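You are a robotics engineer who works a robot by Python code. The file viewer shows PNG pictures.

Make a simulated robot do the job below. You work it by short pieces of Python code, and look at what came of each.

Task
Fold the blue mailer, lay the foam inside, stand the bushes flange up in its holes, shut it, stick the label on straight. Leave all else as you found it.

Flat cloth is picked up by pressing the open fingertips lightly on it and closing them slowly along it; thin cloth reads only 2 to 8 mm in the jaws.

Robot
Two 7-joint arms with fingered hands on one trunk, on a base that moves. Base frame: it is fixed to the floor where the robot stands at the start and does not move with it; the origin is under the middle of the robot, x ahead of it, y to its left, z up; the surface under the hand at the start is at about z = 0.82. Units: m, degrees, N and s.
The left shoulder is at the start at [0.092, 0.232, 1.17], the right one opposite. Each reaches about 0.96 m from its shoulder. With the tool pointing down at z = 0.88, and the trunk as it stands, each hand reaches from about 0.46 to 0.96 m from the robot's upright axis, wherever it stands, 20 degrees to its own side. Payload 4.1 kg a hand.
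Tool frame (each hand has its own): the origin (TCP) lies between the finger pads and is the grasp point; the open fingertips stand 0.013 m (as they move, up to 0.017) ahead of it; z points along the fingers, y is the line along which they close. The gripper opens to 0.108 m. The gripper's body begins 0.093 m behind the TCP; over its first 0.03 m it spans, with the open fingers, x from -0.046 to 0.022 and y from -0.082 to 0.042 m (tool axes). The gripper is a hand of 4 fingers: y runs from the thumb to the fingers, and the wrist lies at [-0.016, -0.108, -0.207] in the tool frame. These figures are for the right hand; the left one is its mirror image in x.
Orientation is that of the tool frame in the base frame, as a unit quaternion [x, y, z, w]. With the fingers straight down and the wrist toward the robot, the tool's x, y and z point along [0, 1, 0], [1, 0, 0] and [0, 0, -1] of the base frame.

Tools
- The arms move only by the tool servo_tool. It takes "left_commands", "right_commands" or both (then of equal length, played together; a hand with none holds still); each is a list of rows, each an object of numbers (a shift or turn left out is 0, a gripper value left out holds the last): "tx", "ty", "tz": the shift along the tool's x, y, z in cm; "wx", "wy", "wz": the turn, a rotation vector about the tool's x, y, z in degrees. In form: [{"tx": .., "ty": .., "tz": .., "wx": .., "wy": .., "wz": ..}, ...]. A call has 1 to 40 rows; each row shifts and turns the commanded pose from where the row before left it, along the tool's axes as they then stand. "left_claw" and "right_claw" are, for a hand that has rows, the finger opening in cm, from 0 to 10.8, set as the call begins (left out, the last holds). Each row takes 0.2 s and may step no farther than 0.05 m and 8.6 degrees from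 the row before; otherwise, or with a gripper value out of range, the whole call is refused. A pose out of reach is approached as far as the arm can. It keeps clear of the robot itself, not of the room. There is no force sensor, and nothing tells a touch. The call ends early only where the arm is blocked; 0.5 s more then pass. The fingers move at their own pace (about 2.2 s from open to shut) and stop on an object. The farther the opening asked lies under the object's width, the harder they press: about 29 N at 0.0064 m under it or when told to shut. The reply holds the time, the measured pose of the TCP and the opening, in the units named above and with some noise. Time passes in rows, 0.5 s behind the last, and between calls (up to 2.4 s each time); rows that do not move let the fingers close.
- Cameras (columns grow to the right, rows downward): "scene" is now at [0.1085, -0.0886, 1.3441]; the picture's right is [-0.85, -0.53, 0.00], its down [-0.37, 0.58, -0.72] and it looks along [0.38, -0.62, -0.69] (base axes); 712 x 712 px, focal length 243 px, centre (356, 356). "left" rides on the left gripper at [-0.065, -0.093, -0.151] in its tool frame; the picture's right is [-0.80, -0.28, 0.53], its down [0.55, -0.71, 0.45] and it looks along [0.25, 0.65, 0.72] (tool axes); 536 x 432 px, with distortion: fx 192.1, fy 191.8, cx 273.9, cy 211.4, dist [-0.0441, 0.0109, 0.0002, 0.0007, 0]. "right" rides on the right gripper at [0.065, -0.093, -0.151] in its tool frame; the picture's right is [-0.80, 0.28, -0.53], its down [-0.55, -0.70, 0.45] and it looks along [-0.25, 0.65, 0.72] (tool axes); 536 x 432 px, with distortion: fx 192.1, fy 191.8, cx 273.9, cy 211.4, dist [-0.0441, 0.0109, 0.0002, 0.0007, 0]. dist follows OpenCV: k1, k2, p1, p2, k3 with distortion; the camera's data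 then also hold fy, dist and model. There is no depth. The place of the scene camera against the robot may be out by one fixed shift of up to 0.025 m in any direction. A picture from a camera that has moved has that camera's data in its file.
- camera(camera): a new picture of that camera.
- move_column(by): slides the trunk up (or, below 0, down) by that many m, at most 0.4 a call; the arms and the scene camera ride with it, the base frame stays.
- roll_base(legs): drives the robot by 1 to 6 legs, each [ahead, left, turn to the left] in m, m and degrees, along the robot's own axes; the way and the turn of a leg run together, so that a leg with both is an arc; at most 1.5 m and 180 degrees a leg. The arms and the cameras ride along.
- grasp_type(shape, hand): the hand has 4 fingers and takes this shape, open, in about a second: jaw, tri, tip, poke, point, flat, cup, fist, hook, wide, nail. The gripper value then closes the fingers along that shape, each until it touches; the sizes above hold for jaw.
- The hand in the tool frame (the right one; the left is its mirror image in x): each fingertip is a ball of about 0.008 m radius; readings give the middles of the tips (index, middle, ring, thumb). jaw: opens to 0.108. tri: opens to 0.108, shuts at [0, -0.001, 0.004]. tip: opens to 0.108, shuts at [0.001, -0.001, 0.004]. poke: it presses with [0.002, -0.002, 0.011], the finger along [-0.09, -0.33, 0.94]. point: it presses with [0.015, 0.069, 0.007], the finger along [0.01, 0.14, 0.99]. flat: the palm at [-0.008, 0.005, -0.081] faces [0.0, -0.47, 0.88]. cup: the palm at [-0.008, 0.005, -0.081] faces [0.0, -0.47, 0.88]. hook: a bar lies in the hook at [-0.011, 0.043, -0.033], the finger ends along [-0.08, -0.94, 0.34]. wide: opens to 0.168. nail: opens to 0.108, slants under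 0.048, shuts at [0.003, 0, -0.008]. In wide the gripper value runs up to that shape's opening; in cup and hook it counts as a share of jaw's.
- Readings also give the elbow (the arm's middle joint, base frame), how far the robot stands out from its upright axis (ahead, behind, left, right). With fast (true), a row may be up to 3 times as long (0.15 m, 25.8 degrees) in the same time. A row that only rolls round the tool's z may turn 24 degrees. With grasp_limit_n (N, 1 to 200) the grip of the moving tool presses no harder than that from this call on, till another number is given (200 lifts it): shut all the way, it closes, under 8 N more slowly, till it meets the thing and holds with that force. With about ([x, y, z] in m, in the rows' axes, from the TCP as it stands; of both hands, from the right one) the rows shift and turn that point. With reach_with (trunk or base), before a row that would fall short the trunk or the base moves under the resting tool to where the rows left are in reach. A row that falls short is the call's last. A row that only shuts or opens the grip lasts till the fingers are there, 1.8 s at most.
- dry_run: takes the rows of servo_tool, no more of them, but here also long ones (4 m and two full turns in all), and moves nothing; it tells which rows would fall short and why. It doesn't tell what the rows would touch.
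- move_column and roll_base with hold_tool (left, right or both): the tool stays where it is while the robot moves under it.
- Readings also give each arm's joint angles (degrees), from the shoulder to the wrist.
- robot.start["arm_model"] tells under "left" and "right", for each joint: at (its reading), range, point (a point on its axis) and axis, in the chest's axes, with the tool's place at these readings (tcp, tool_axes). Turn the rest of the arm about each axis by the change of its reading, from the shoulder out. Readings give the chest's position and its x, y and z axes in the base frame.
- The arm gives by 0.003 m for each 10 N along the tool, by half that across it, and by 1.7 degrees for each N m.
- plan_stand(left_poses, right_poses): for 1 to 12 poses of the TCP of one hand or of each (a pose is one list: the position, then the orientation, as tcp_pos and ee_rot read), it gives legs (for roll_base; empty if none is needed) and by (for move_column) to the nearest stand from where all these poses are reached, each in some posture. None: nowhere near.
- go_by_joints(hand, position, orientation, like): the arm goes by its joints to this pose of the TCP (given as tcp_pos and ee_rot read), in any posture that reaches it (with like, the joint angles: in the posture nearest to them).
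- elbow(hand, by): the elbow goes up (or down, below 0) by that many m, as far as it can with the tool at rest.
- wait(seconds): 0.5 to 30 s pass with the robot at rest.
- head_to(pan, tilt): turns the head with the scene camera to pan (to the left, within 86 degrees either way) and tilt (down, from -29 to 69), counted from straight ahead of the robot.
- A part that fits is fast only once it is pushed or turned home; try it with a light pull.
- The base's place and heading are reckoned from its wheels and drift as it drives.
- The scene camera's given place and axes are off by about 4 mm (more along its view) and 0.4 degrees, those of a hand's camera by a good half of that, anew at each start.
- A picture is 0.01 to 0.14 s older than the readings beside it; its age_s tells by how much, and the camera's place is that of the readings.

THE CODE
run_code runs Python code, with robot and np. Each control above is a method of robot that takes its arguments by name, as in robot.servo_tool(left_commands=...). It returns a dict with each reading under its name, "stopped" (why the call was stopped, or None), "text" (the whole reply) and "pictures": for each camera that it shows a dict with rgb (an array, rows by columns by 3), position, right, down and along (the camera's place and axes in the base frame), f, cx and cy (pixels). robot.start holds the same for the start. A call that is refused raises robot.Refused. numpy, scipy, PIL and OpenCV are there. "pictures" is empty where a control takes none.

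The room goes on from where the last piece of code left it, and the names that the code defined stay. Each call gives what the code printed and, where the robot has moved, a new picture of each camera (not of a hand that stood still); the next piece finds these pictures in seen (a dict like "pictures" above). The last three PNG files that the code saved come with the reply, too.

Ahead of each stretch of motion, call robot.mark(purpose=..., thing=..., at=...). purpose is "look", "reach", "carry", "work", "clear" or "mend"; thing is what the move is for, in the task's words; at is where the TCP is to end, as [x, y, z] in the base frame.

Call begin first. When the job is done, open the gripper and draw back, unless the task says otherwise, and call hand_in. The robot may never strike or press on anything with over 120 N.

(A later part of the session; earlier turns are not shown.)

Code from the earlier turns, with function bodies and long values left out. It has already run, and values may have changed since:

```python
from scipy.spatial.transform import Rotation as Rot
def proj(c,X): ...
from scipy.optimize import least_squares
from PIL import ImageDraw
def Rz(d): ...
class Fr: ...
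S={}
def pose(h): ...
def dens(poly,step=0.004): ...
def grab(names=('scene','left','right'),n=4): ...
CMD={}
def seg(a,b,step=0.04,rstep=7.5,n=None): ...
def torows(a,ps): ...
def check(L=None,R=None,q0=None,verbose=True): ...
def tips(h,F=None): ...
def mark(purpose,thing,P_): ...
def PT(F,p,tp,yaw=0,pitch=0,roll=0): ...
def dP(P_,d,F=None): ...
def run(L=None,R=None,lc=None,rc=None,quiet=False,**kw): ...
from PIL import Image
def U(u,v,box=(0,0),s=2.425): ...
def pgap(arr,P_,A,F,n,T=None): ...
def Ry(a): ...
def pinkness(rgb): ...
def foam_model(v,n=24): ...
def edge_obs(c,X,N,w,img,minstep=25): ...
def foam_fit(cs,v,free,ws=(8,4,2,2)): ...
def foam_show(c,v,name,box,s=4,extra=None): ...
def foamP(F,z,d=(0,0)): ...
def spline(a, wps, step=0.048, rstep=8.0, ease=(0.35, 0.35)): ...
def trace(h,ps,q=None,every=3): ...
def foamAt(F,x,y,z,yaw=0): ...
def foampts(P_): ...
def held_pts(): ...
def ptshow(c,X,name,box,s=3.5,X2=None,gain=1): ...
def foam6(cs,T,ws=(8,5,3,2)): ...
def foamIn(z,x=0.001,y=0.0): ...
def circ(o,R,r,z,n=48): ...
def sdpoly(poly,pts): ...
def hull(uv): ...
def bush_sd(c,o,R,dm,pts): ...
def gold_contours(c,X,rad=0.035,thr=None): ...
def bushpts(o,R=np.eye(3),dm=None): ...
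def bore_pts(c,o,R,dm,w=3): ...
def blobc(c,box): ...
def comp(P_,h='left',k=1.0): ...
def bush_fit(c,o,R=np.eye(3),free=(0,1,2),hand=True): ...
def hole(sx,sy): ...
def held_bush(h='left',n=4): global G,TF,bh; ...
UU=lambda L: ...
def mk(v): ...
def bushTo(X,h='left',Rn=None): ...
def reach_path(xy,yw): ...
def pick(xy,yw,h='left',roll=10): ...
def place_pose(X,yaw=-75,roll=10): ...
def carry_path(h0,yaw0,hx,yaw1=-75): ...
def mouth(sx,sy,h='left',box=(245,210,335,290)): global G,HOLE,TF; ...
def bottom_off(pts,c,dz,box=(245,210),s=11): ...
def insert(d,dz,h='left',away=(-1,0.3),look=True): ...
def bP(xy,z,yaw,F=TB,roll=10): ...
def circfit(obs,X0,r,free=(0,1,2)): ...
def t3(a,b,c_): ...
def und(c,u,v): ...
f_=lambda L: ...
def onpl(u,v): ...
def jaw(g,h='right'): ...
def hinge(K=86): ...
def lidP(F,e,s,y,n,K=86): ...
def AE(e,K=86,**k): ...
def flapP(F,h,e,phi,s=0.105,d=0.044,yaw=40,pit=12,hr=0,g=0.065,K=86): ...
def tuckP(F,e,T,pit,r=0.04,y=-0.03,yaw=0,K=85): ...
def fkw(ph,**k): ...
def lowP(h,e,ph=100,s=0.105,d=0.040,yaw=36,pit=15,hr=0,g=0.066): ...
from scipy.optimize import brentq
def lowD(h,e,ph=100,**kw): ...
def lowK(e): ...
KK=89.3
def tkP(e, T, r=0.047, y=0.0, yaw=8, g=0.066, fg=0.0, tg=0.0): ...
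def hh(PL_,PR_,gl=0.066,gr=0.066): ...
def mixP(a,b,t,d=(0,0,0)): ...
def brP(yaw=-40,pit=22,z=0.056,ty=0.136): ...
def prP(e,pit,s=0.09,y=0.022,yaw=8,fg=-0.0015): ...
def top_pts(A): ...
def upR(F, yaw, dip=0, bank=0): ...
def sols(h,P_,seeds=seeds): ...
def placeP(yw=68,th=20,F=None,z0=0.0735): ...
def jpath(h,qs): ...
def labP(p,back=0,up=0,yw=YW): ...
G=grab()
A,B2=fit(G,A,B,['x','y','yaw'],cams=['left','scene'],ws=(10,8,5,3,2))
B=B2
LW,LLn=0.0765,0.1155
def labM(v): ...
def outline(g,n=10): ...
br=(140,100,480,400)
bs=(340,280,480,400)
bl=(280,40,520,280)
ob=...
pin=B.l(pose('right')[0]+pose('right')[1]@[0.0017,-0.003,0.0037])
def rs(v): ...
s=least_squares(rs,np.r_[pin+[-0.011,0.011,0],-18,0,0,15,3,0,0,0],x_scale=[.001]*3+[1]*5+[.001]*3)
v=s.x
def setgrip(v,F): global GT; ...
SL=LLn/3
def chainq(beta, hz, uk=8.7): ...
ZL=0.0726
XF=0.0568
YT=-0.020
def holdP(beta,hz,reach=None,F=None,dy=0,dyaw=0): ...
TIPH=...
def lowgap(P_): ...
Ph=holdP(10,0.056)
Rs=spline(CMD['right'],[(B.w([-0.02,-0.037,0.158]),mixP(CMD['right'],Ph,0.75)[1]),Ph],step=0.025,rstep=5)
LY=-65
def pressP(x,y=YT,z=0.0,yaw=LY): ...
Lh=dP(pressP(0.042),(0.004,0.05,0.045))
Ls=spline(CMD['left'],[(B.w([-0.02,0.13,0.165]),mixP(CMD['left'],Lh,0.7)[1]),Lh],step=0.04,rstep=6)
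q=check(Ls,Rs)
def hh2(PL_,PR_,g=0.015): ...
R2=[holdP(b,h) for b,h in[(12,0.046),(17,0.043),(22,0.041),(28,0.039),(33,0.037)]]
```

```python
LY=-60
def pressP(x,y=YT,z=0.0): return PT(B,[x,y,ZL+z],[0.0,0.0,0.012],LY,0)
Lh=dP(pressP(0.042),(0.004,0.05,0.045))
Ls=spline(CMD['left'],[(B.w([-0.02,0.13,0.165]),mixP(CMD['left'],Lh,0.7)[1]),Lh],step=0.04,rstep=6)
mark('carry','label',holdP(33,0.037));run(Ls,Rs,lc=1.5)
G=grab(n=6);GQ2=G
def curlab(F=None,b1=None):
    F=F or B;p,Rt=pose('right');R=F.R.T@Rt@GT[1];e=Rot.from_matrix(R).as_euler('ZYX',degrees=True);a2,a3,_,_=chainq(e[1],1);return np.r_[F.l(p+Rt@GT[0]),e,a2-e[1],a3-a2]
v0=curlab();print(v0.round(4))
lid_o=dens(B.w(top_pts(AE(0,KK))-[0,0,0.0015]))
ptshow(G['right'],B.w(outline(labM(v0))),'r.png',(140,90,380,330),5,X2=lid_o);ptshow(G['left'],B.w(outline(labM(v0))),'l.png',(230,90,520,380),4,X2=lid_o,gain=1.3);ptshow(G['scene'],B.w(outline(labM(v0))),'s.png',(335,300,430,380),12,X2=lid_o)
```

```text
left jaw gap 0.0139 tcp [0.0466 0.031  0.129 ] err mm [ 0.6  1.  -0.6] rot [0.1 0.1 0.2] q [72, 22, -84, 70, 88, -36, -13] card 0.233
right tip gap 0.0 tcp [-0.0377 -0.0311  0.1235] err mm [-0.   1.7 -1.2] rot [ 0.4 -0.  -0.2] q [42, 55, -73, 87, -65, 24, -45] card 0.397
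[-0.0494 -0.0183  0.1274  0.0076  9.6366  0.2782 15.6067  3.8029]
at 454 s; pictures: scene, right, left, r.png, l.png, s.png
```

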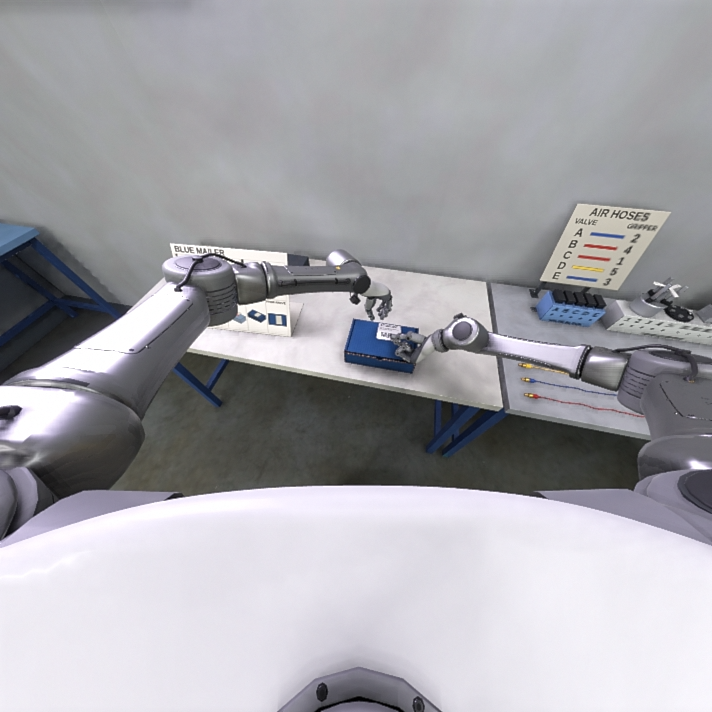

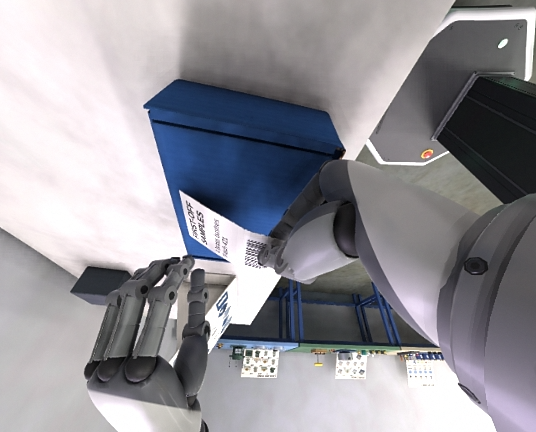

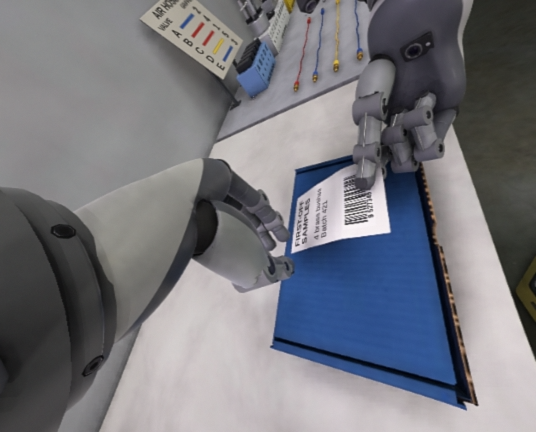

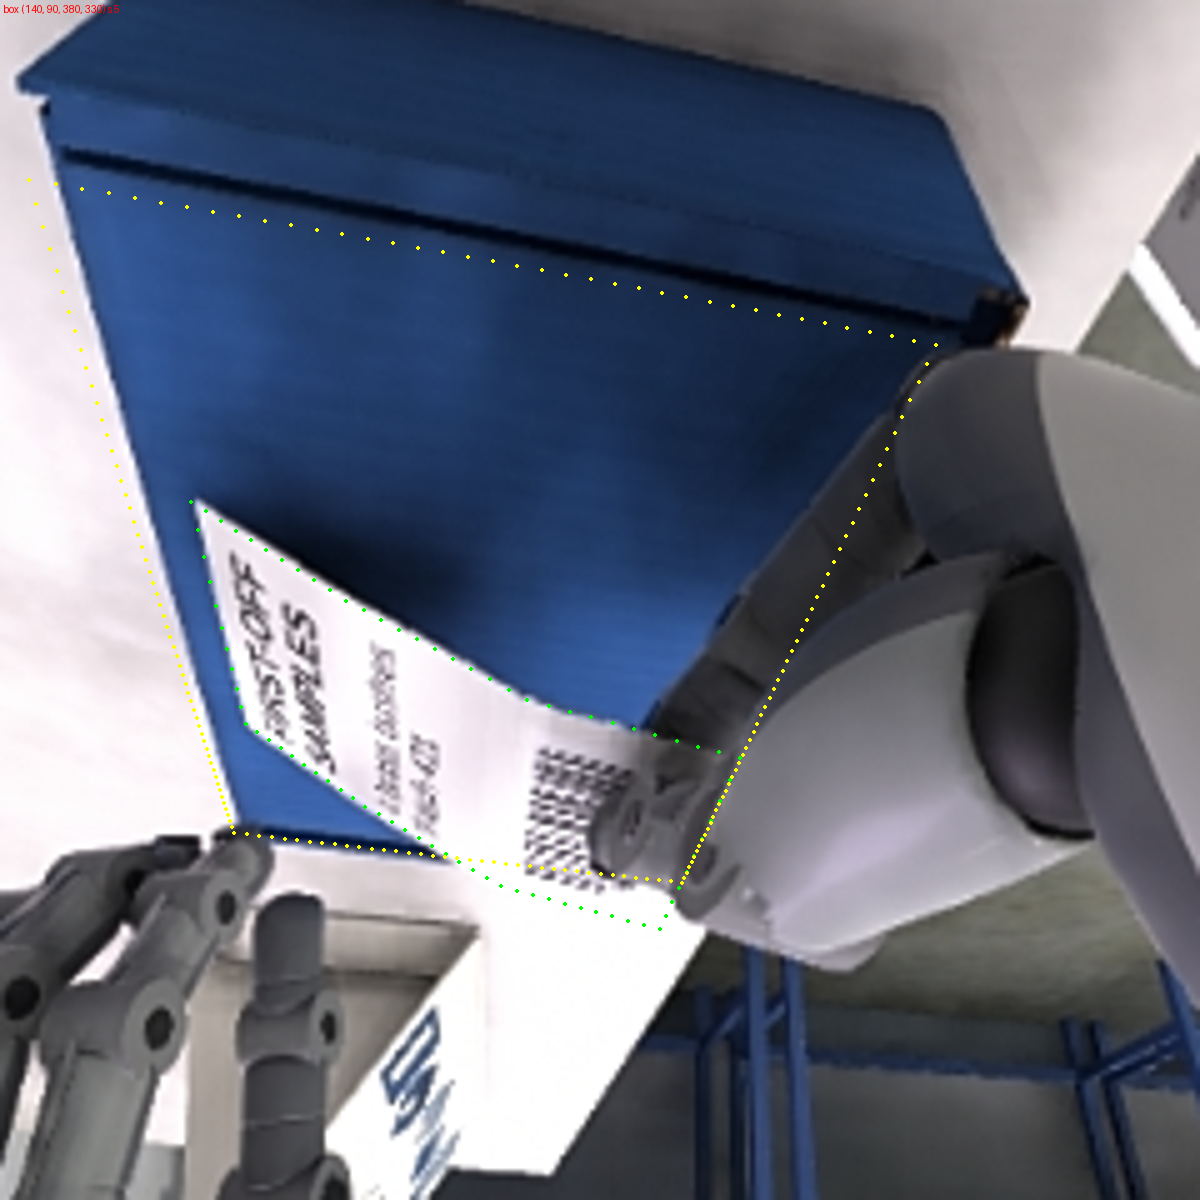

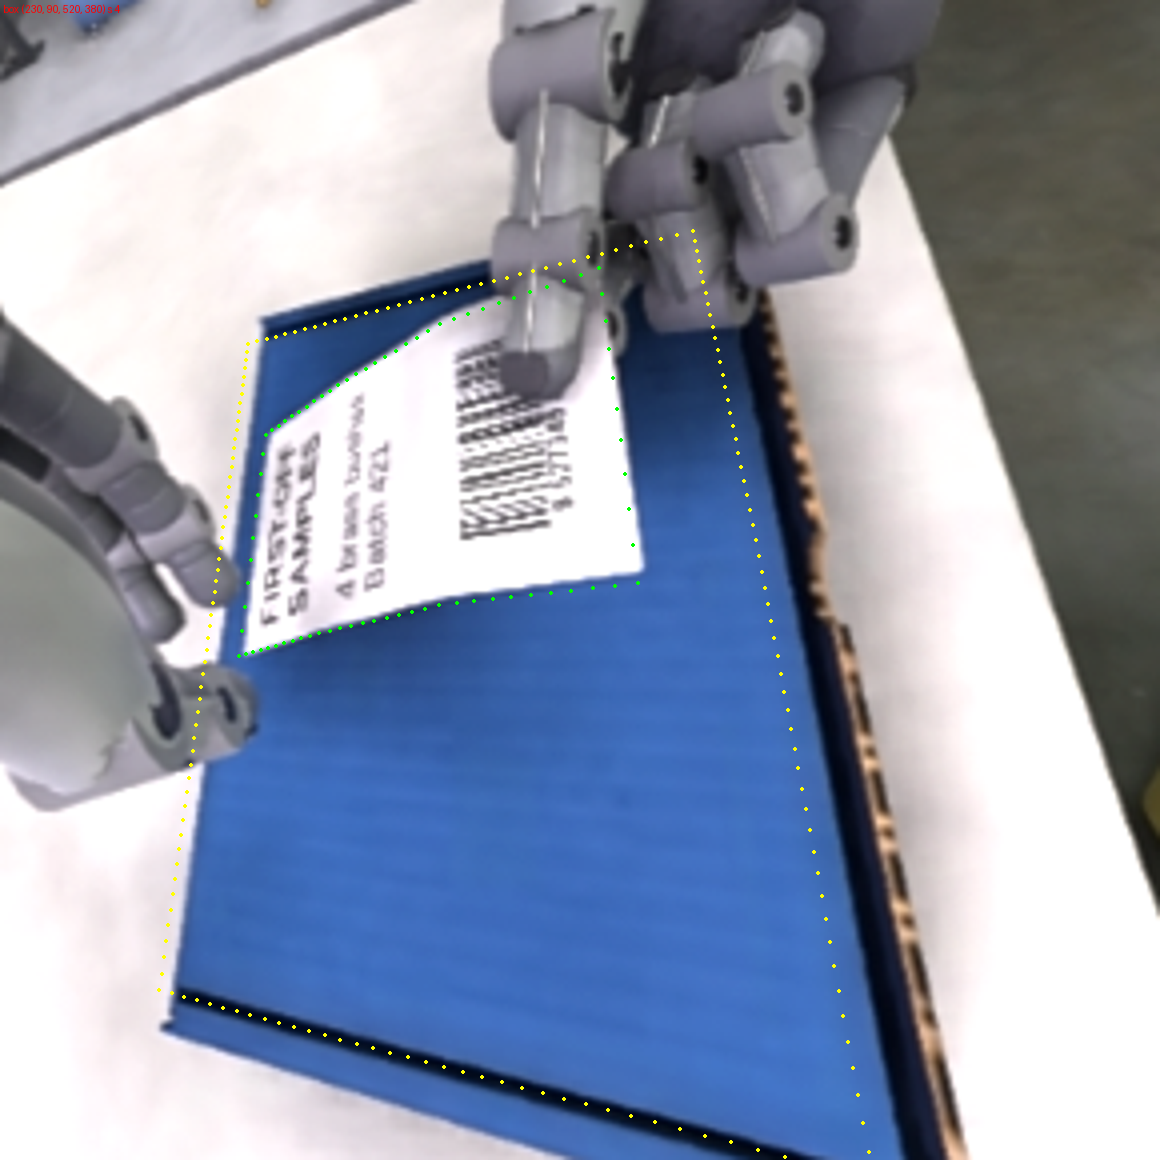

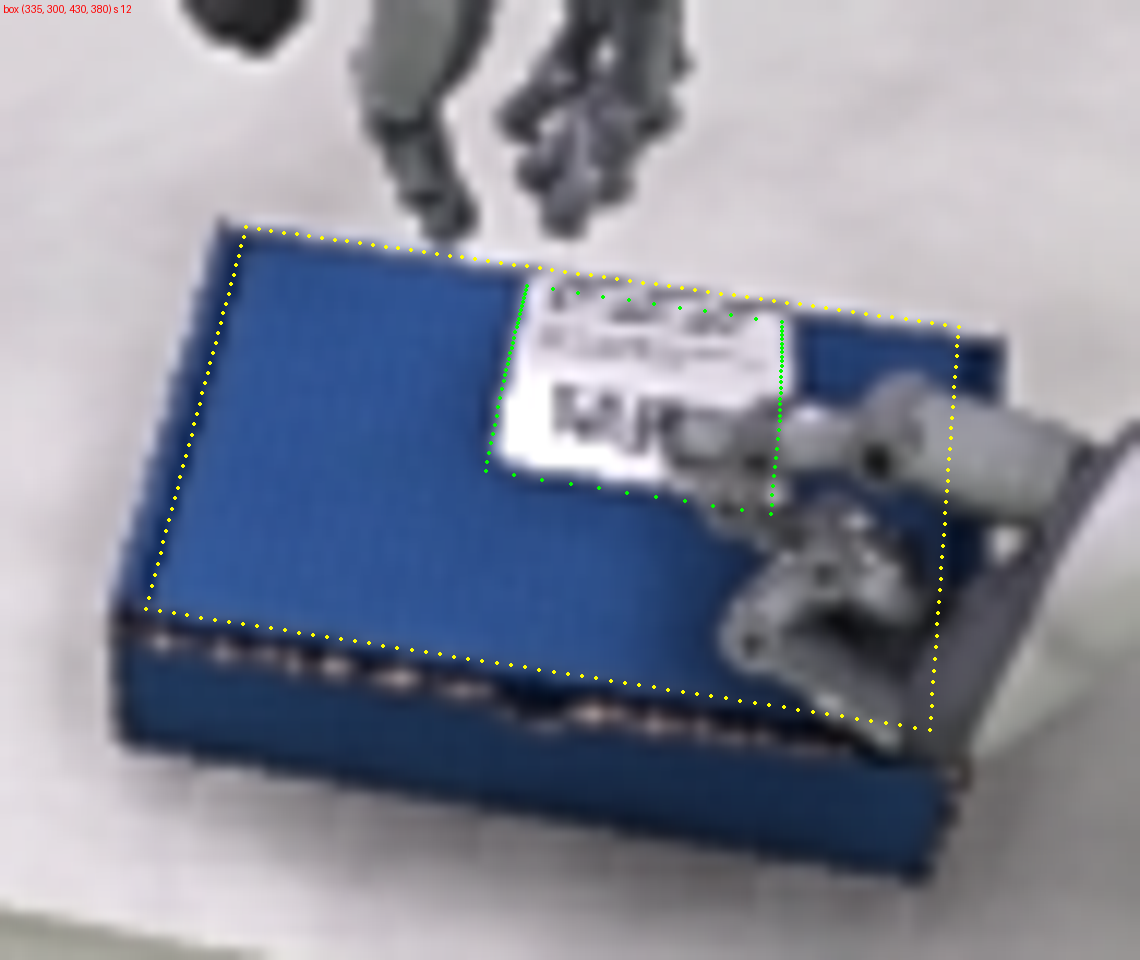

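```python
from scipy.ndimage import map_coordinates,gaussian_filter1d
def egs(c,a,b,inn,kind,t0,t1,w,n=14):
    # edge a->b (world), inn: a world point on the inner side
    g=c['rgb'].astype(float);g=g[...,0]*0.5+g[...,1]*0.5 if kind in('lab','sil') else g[...,2];o=[]
    for t in np.linspace(t0,t1,n):
        p=a+(b-a)*t;u,u2,ui=proj(c,np.array([p,p+(b-a)*0.01,inn]));d=(u2-u)/np.linalg.norm(u2-u);nr=np.array([-d[1],d[0]]);nr*=-np.sign(nr@(ui-u))
        s=np.arange(-w-2,w+2.01,0.1);pr=np.mean([map_coordinates(g,(u+d*k+s[:,None]*nr)[:,::-1].T,order=1,mode='nearest') for k in(-1,0,1)],0);pr=gaussian_filter1d(pr,5)
        sc={'lab':-np.gradient(pr),'sil':np.gradient(pr),'dark':-np.gradient(pr),'seam':-pr}[kind][20:-20];i=sc.argmax()
        if 0<i<len(sc)-1 and (kind=='seam' or sc[i]>0.6): o.append((t,u+s[20+i]*nr,nr))
    return o
def lidE(bx):
    R=Rz(bx[2]);f=lambda x,y,z:R@np.array([x,y,z])+[bx[0],bx[1],0];zf=ZL+bx[3]
    return dict(rear=(f(0.0777+bx[4],0.11,ZL-0.0005),f(0.0777+bx[4],-0.11,ZL-0.0005),'sil'),sL=(f(0.075,0.1115,ZL-0.001),f(-0.07,0.1115,ZL-0.001),'seam'),sR=(f(0.075,-0.1115,ZL-0.001),f(-0.07,-0.1115,ZL-0.001),'seam'),front=(f(-0.0742,0.1,zf-0.001),f(-0.0742,-0.1,zf-0.001),'dark'))
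def labE(v):
    g=labM(v);E={'lf':(g[0,0],g[0,1],'lab'),'lb':(g[3,0],g[3,1],'lab')}
    for i in range(3): E[f'r{i}']=(g[i,0],g[i+1,0],'lab');E[f'l{i}']=(g[i,1],g[i+1,1],'lab')
    return E
def jfit(G,v0,vis,bx0=(0,0,0,0,0),ws=(5,3,2),pv=None,F=None):
    F=F or B;cams=list(vis);x=np.r_[bx0,v0,np.zeros(6*(len(cams)-1))]
    def W(x,k,X):
        j=cams.index(k)
        if j: d=x[7+6*j:13+6*j];X=Rot.from_rotvec(np.radians(d[3:])).apply(X-[0,0,0.08])+[0,0,0.08]+d[:3]
        return F.w(X)
    def E(x): return {**lidE(x[:5]),**labE(x[5:13])}
    for w in ws:
        e=E(x);cen=labM(x[5:13])[1:3].mean((0,1));ob=[]
        for k in cams:
            for n,(t0,t1) in vis[k].items():
                o=egs(G[k],W(x,k,e[n][0]),W(x,k,e[n][1]),W(x,k,cen if e[n][2]=='lab' else np.array([0,0,ZL])),e[n][2],t0,t1,w,n=8 if len(n)==2 and n[1] in'012' else 14)
                if o: ob.append((k,n,*[np.array([a[i] for a in o]) for i in range(3)]))
        def rs(x,parts=False):
            e=E(x);o={(k,n):((proj(G[k],W(x,k,e[n][0]+(e[n][1]-e[n][0])*t[:,None]))-uv)*nr).sum(1)-(0.2 if e[n][2]=='lab' else 0)*-1 for k,n,t,uv,nr in ob}
            if parts: return o
            pr=[x[3]/0.002,x[4]/0.001]+list((x[5:13]-v0)/(pv if pv is not None else np.array([.01,.01,.002,5,4,3,4,2])))+list(x[13:]/np.tile([.002]*3+[0.4]*3,len(cams)-1))
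            return np.r_[np.concatenate(list(o.values())),np.array(pr)*0.8]
        s=least_squares(rs,x,loss='soft_l1',f_scale=0.5,x_scale=[.001,.001,1,.001,.001]+[.001]*3+[1]*5+([.001]*3+[1]*3)*(len(cams)-1));x=s.x
    print({k[0][0]+':'+k[1]:(len(e),round(float(np.median(e)),1)) for k,e in rs(x,True).items()})
    Bn=Fr(*F.w([x[0],x[1],0])[:2],F.o[2],F.yaw+x[2]);g=Bn.l(F.w(labM(x[5:13]).reshape(-1,3))).reshape(4,2,3)
    print('box',x[:5].round(4),'cam',x[13:].round(4),'\nlabel yaw rel %.2f'%(x[8]-x[2]),'angles',x[9:13].round(1),'\nfar',g[3].round(4).tolist(),'near',g[0].round(4).tolist())
    return x,Bn,{k:np.vstack([uv for kk,n,t,uv,nr in ob if kk==k]) for k in cams}
vis={'right':dict(rear=(0.2,0.95),sR=(0.05,0.95),sL=(0.1,0.4),lb=(0.05,0.95),r2=(0.1,0.9),r1=(0.1,0.9),r0=(0.55,0.9),l2=(0.1,0.9),l1=(0.5,0.9)),
     'left':dict(rear=(0.02,0.2),sL=(0.05,0.95),sR=(0.05,0.45),front=(0.02,0.7),lb=(0.05,0.75),lf=(0.45,0.95),r2=(0.1,0.9),r1=(0.1,0.9),l0=(0.1,0.9),l1=(0.1,0.9),l2=(0.1,0.9))}
x,Bn,uvs=jfit(G,v0,vis,bx0=(-0.0035,-0.003,0,0,0))
def uvshow(c,uv,name,box,s,gain=1):
    im=Image.fromarray(np.clip(c['rgb']*float(gain),0,255).astype(np.uint8)).crop(box).resize((int((box[2]-box[0])*s),int((box[3]-box[1])*s)),Image.BICUBIC);d=ImageDraw.Draw(im)
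    for u,w in (uv+.5-box[:2])*s: d.ellipse([u-2,w-2,u+2,w+2],fill=(255,0,0))
    im.save(name)
uvshow(G['right'],uvs['right'],'r.png',(140,90,380,330),4);uvshow(G['left'],uvs['left'],'l.png',(250,130,500,410),3.6,1.3)
```

```text
{'r:rear': (14, -0.1), 'r:sR': (14, -0.1), 'r:sL': (14, -0.2), 'r:lb': (14, 0.1), 'r:r2': (8, 0.2), 'r:r1': (8, -0.1), 'r:r0': (8, 0.2), 'r:l2': (8, 0.0), 'r:l1': (8, 0.2), 'l:rear': (14, 0.1), 'l:sL': (14, -0.1), 'l:sR': (14, -0.2), 'l:front': (14, -0.0), 'l:lb': (14, 0.0), 'l:lf': (14, 0.1), 'l:r2': (8, 0.1), 'l:r1': (8, 0.3), 'l:l0': (8, -0.0), 'l:l1': (8, 0.2), 'l:l2': (8, 0.2)}
box [-0.0022 -0.0025 -0.399  -0.0002 -0.0016] cam [-0.0011  0.0012  0.0001  0.0764  0.1538  0.0694] 
label yaw rel 0.76 angles [11.5  1.2 15.3  3. ] 
far [[0.0589, -0.0547, 0.0855], [0.0582, 0.0218, 0.0871]] near [[-0.0466, -0.0565, 0.1297], [-0.0473, 0.02, 0.1313]]
at 454 s; pictures: r.png, l.png
```

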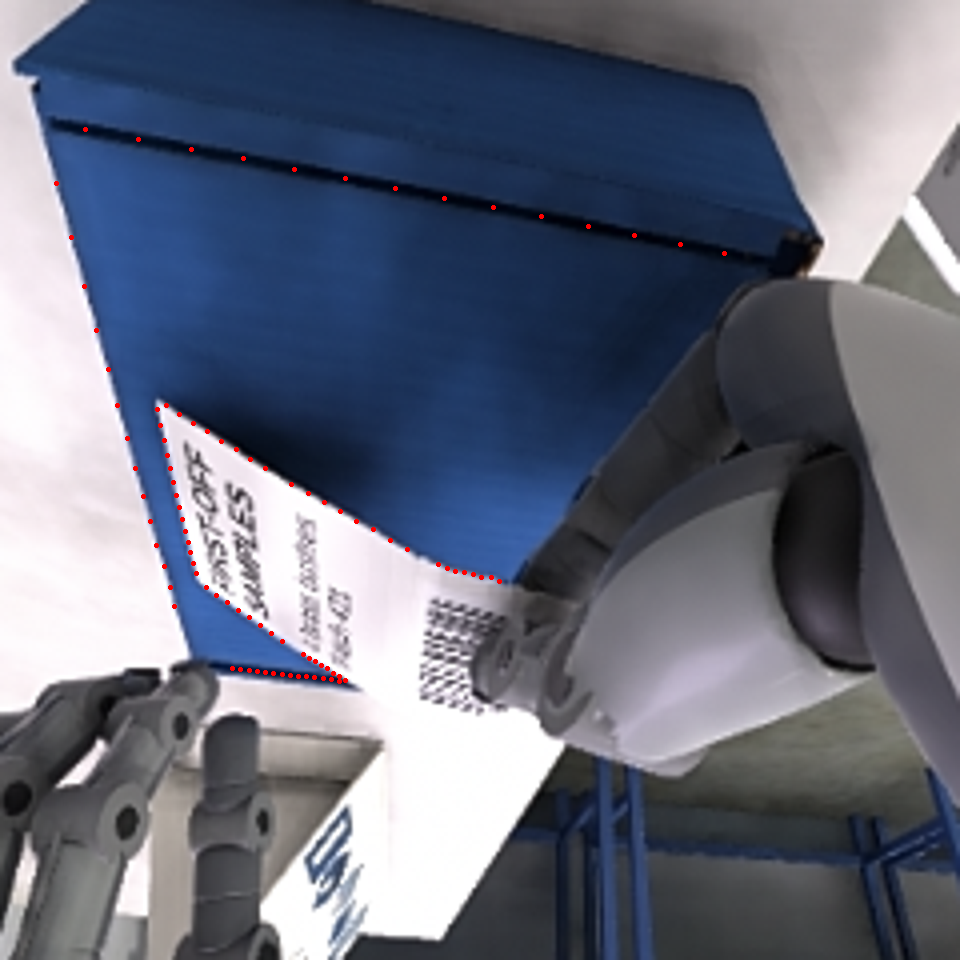

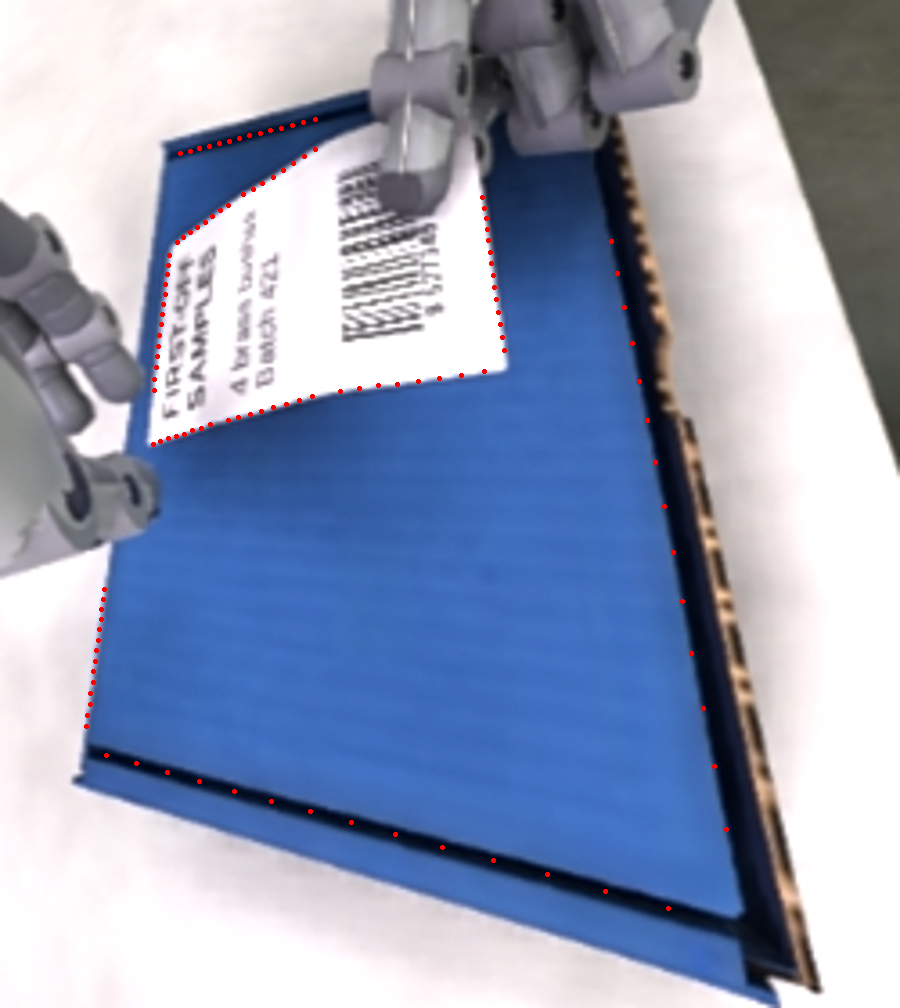

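```python
setgrip(x[5:13],B);B=Bn;XF=0.058
W=[holdP(b,h) for b,h in[(13,0.0505),(16,0.0465),(22,0.0432),(28,0.041),(33,0.039)]]
for (b,h),p in zip([(13,0.0505),(16,0.0465),(22,0.0432),(28,0.041),(33,0.039)],W): print(b,h,np.round(chainq(b,h),4),B.l(p[0]).round(4),lowgap(p))
Rs=spline(CMD['right'],[comp(p,'right',0.7) for p in W],step=0.006,rstep=4,ease=(0.7,0.4));print(len(Rs))
mark('carry','label',Rs[-1]);run(None,Rs)
G=grab(n=6);GQ3=G
v0=curlab();v0[6:8]=np.diff([v0[4],*chainq(v0[4],v0[2]-ZL)[:2]]);print(v0.round(4))
vis={'right':dict(rear=(0.2,0.95),sR=(0.05,0.95),lb=(0.05,0.95),r2=(0.1,0.9),r1=(0.1,0.9),r0=(0.55,0.9),l2=(0.1,0.9),l1=(0.5,0.9)),
     'left':dict(rear=(0.02,0.2),sL=(0.05,0.95),sR=(0.05,0.45),front=(0.02,0.7),lb=(0.05,0.75),lf=(0.45,0.95),r2=(0.1,0.9),r1=(0.1,0.9),l0=(0.1,0.9),l1=(0.1,0.9),l2=(0.1,0.9))}
x,Bn,uvs=jfit(G,v0,vis,bx0=(0,0,0,0,-0.0016),pv=np.array([.01,.01,.002,5,4,3,8,8]))
uvshow(G['right'],uvs['right'],'r.png',(120,110,380,340),4);uvshow(G['left'],uvs['left'],'l.png',(250,110,500,410),3.6,1.3)
```

```text
13 0.0505 [28.195  31.8885  0.1041  0.0033] [-0.0348 -0.0308  0.1161] (7.7, 3)
16 0.0465 [26.9817 28.5841  0.1051  0.    ] [-0.0361 -0.0308  0.1115] (4.4, 3)
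22 0.0432 [23.5737 20.3371  0.1071  0.    ] [-0.039  -0.0308  0.1071] (2.7, 3)
28 0.041 [21.1736 13.5485  0.1073  0.    ] [-0.0402 -0.0308  0.1039] (2.5, 3)
33 0.039 [19.2355  7.984   0.1068  0.    ] [-0.0405 -0.0308  0.1011] (2.4, 3)
8
left jaw gap 0.0139 tcp [0.0486 0.0338 0.1289] err mm [ 0.6  1.  -0.7] rot [0.1 0.1 0.2] q [72, 22, -84, 70, 88, -36, -13] card 0.232
right tip gap 0.0 tcp [-0.0399 -0.032   0.1021] err mm [ 0.5 -0.   0.2] rot [ 0.  0. -0.] q [44, 52, -74, 78, -54, 42, -40] card 0.396
[ -0.0482  -0.0212   0.1126  -0.0392  32.9714  -0.0141 -13.1282 -10.917 ]
{'r:rear': (14, -0.1), 'r:sR': (14, -0.0), 'r:lb': (14, 0.0), 'r:r2': (8, 0.2), 'r:r1': (8, -0.2), 'r:r0': (8, 0.2), 'r:l2': (8, -0.0), 'r:l1': (8, 0.1), 'l:rear': (14, 0.1), 'l:sL': (14, -0.1), 'l:sR': (14, -0.1), 'l:front': (14, -0.0), 'l:lb': (14, 0.0), 'l:lf': (14, 0.0), 'l:r2': (8, 0.2), 'l:r1': (8, 0.2), 'l:l0': (8, -0.0), 'l:l1': (8, 0.3), 'l:l2': (8, 0.3)}
box [ 0.0028 -0.     -0.1167 -0.0002 -0.0016] cam [-0.0041  0.0013 -0.0001  0.051  -0.0714  0.1583] 
label yaw rel -0.13 angles [ 34.2  -0.1 -13.9 -12.8] 
far [[0.0567, -0.0589, 0.0727], [0.0569, 0.0176, 0.0726]] near [[-0.0494, -0.0587, 0.1128], [-0.0492, 0.0178, 0.1127]]
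at 456 s; pictures: scene, right, r.png, l.png
```

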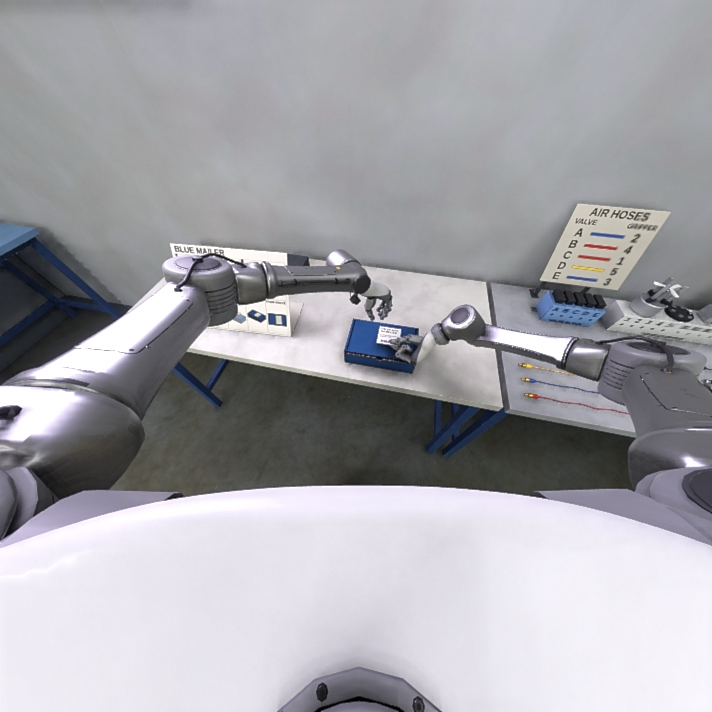

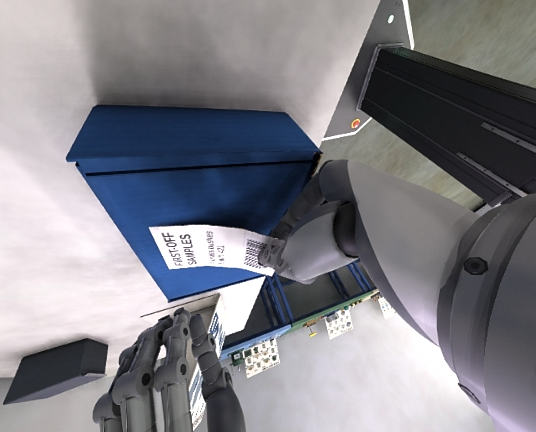

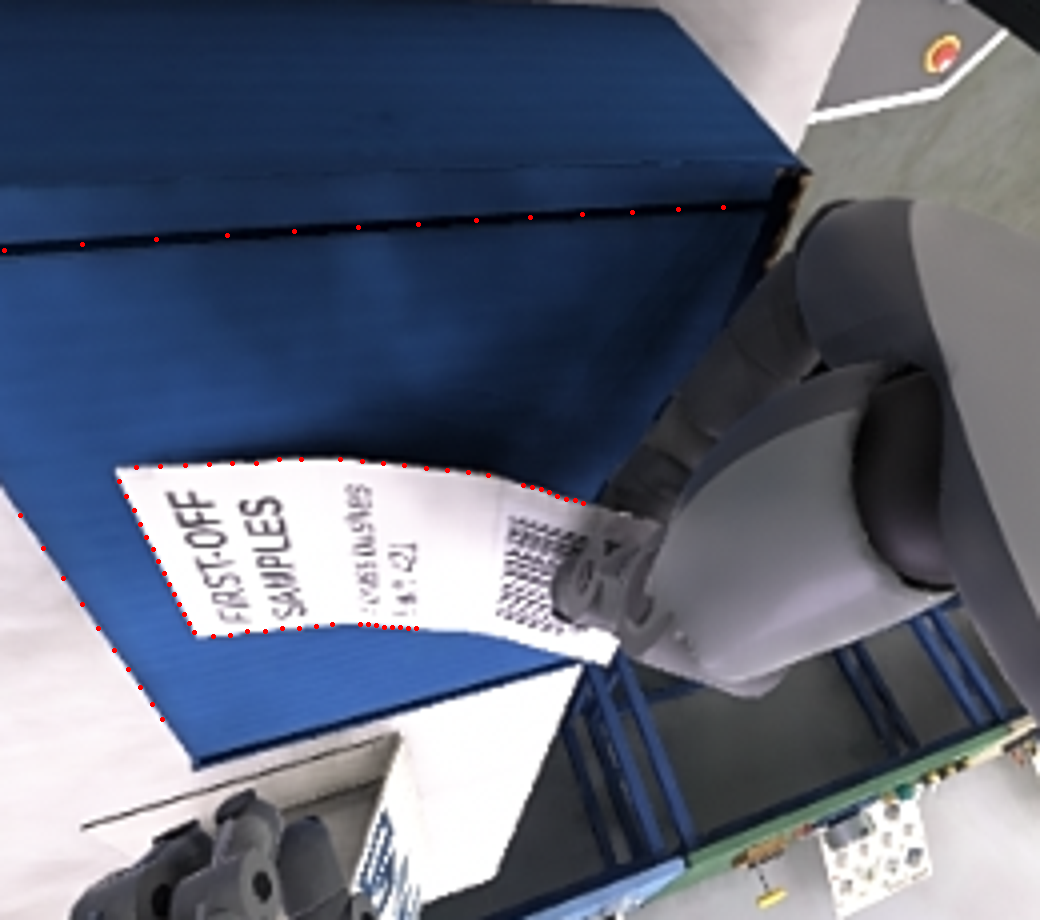

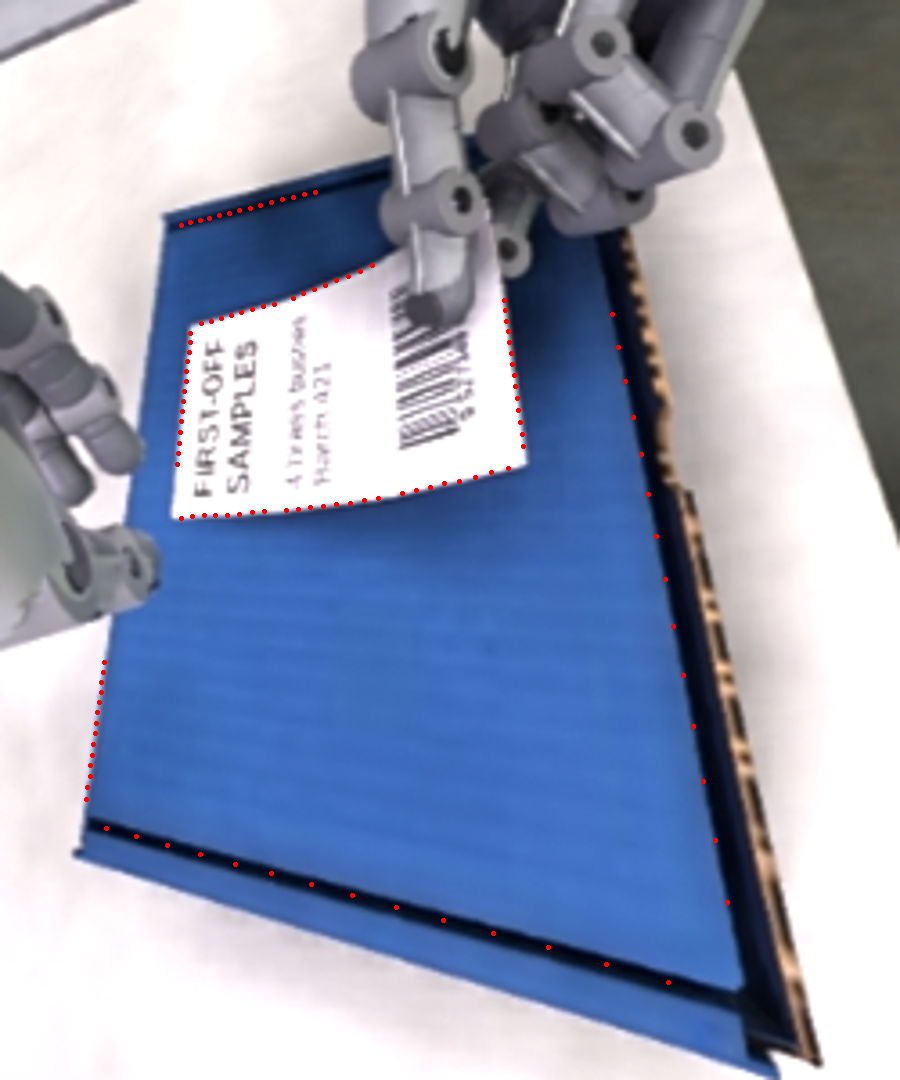

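```python
BL_=Fr(*B.w([-0.0013,0.0013,0])[:2],B.o[2],B.yaw);BR_=Bn
def pressP(x,y=YT,z=0.0): return PT(BL_,[x,y,ZL+z],[0.0,0.0,0.012],LY,0)
Ls=spline(CMD['left'],[comp(pressP(0.036,z=0.022)),comp(pressP(0.036,z=0.006))],step=0.025,ease=(0.35,0.25));Ls+=[comp(pressP(0.036,z=z)) for z in(0.002,-0.001,-0.003)]
print(hh2(Ls[-1],CMD['right']));check(Ls,[CMD['right']]*len(Ls))
mark('work','label',Ls[-1]);run(Ls,None);print(tips('left',BL_).round(4),np.round(S['left_fingertips'],4))
G=grab(n=4);GQ4=G
vv=x[5:13].copy();ptshow(G['right'],B.w(outline(labM(vv))),'r.png',(110,150,330,330),5);ptshow(G['left'],B.w(outline(labM(vv))+x[13:16]),'l.png',(220,130,480,380),4,gain=1.3)
```

```text
(0.044, 24, 8)
left n 9 err 0.000 margin 37 card 0.242 wall 0.416 table 0.132 q [ 68.  14. -82.  64.  80. -36. -10.]
right n 9 err 0.000 margin 67 card 0.396 wall 0.482 table 0.064 q [ 43.  51. -73.  77. -55.  43. -40.]
arm-arm 0.044 at 8
left jaw gap 0.014 tcp [ 0.035  -0.0195  0.0842] err mm [0.9 0.1 1.9] rot [ 0.1  0.1 -0.2] q [71, 14, -87, 64, 83, -33, -9] card 0.271
right tip gap 0.0 tcp [-0.0399 -0.032   0.102 ] err mm [ 0.5 -0.   0.1] rot [ 0.  0. -0.] q [44, 52, -74, 78, -54, 42, -40] card 0.396
[[ 0.0359 -0.0388  0.0802]
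 [ 0.0515 -0.0297  0.0799]
 [ 0.0675 -0.0215  0.0828]
 [ 0.0293 -0.0066  0.0806]] [[-0.0094  0.0153  0.004 ]
 [ 0.0086  0.0153  0.0043]
 [ 0.0266  0.0163  0.0014]
 [ 0.0011 -0.0158  0.0036]]
at 458 s; pictures: scene, left, r.png, l.png
```

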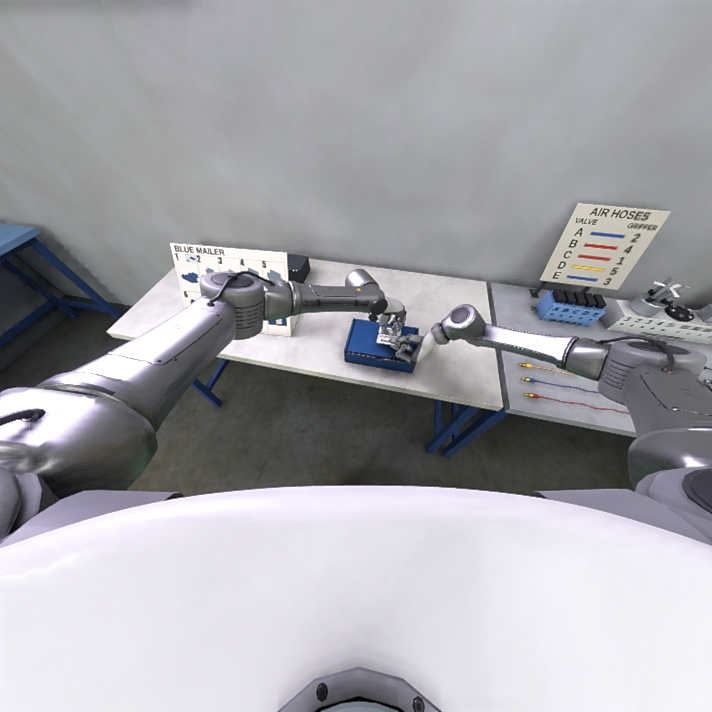

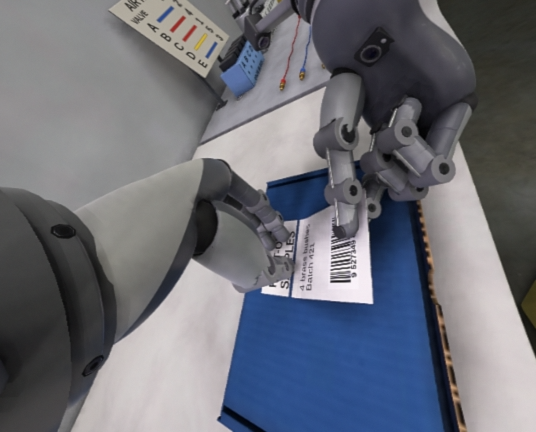

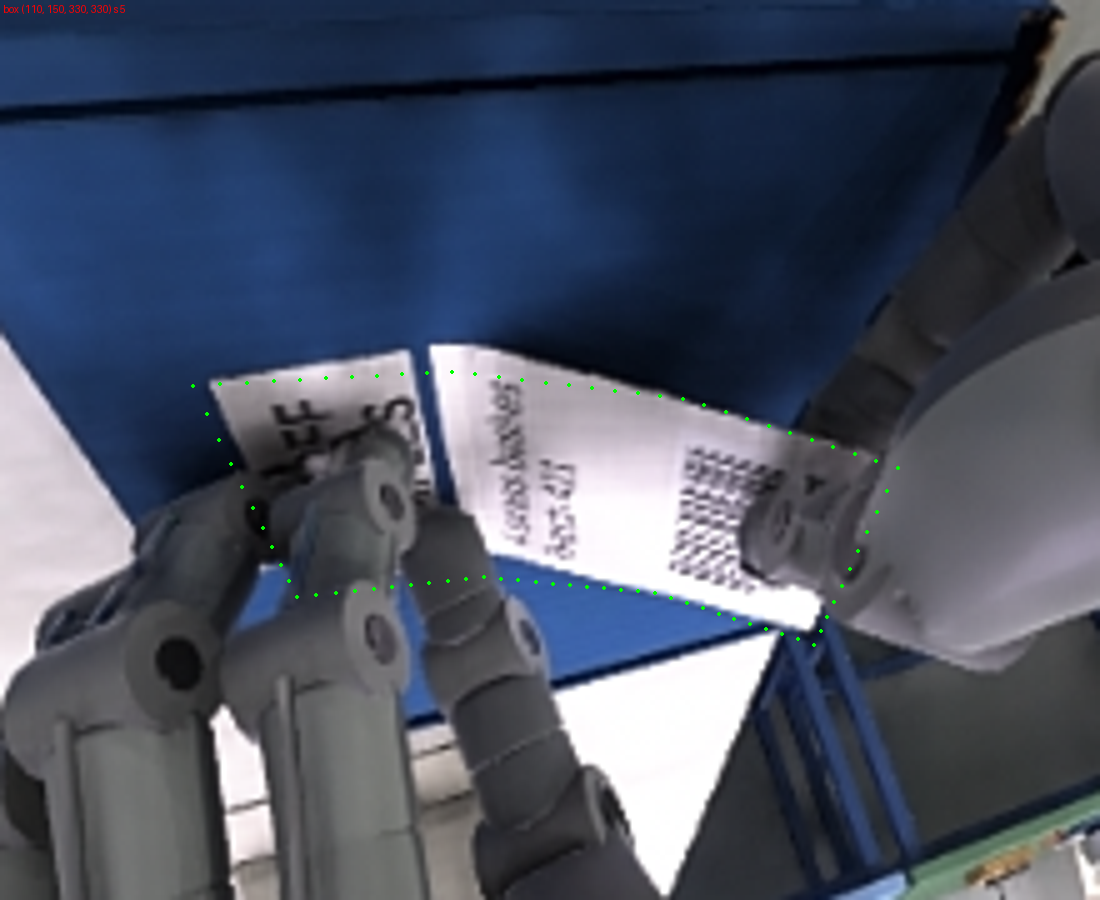

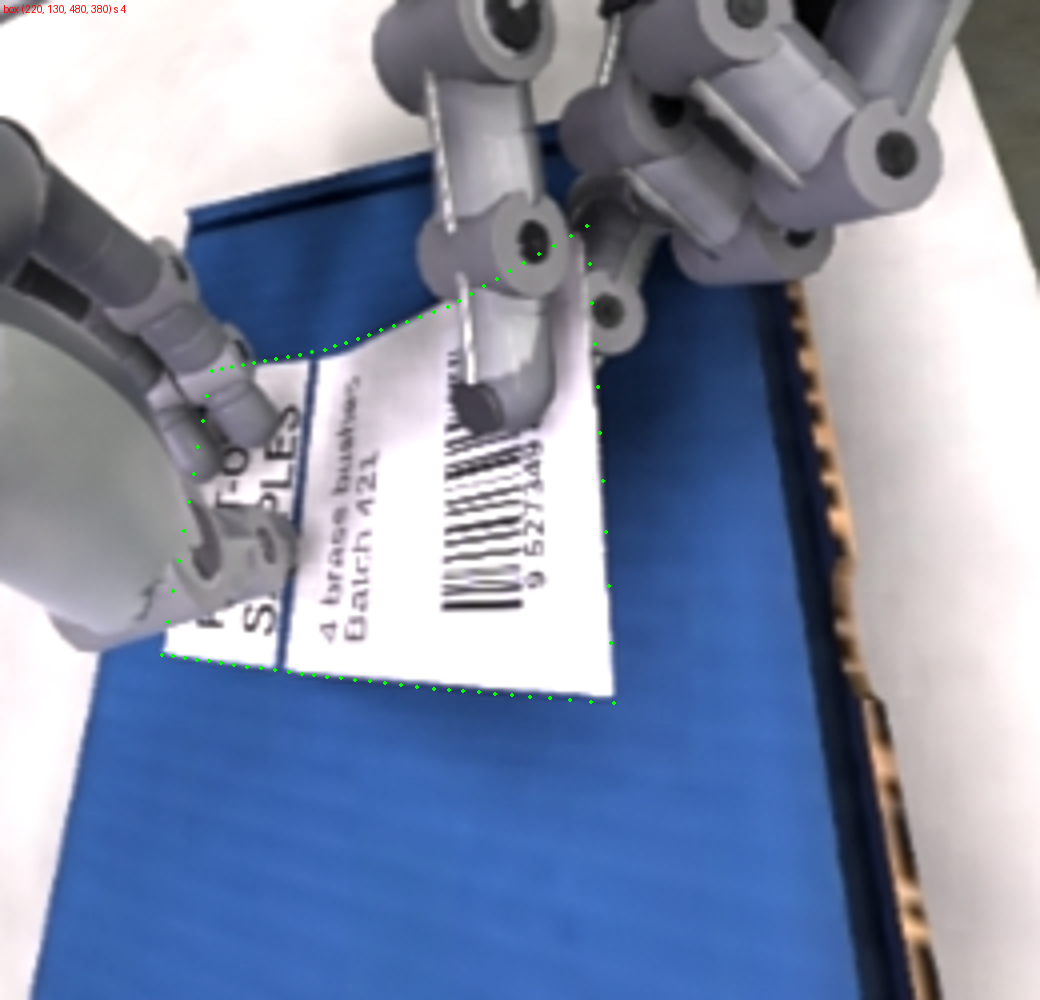

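```python
P0=CMD['right']
Pr=(dP(P0,(-0.055,-0.075,0.05))[0],B.R@Ry(-12)@B.R.T@P0[1])
Rs=[P0,P0,dP(P0,(-0.001,0,0.001)),dP(P0,(-0.005,0,0.004))]
Rs+=spline(Rs[-1],[dP(P0,(-0.018,-0.001,0.009)),dP(P0,(-0.034,-0.006,0.016)),Pr],step=0.025,rstep=5,ease=(0.3,0.4))
print([lowgap(p) for p in Rs]);check([CMD['left']]*len(Rs),Rs)
mark('clear','label',Rs[-1]);run(None,Rs,rc=1.4)
G=grab(n=4);GQ5=G
flat=np.r_[0.057-LLn,-0.0206,ZL,0,0,0,0,0]
ptshow(G['right'],BR_.w(outline(labM(flat))),'r.png',(110,130,330,330),5);ptshow(G['left'],BL_.w(outline(labM(flat))),'l.png',(220,130,480,380),4,gain=1.3)
```

```text
[(3.2, 3), (3.2, 3), (4.2, 3), (7.6, 3), (11.2, 2), (18.5, 2), (31.8, 2), (44.8, 2), (53.0, 2), (59.3, 2), (64.6, 2)]
left n 11 err 0.000 margin 37 card 0.269 wall 0.426 table 0.132 q [ 67.  14. -81.  64.  79. -37. -11.]
right n 11 err 0.000 margin 45 card 0.396 wall 0.481 table 0.065 q [ 36.  68. -69.  99. -62.  31. -41.]
arm-arm 0.045 at 0
left jaw gap 0.0155 tcp [ 0.0345 -0.0195  0.0823] err mm [0.4 0.2 0. ] rot [ 0.1  0.1 -0.2] q [70, 14, -87, 65, 83, -33, -9] card 0.270
right tip gap 0.0124 tcp [-0.0952 -0.1073  0.1519] err mm [ 0.3 -0.3 -0. ] rot [-0.  -0.2 -0.1] q [38, 69, -73, 99, -60, 30, -43] card 0.489
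at 463 s; pictures: scene, right, r.png, l.png
```

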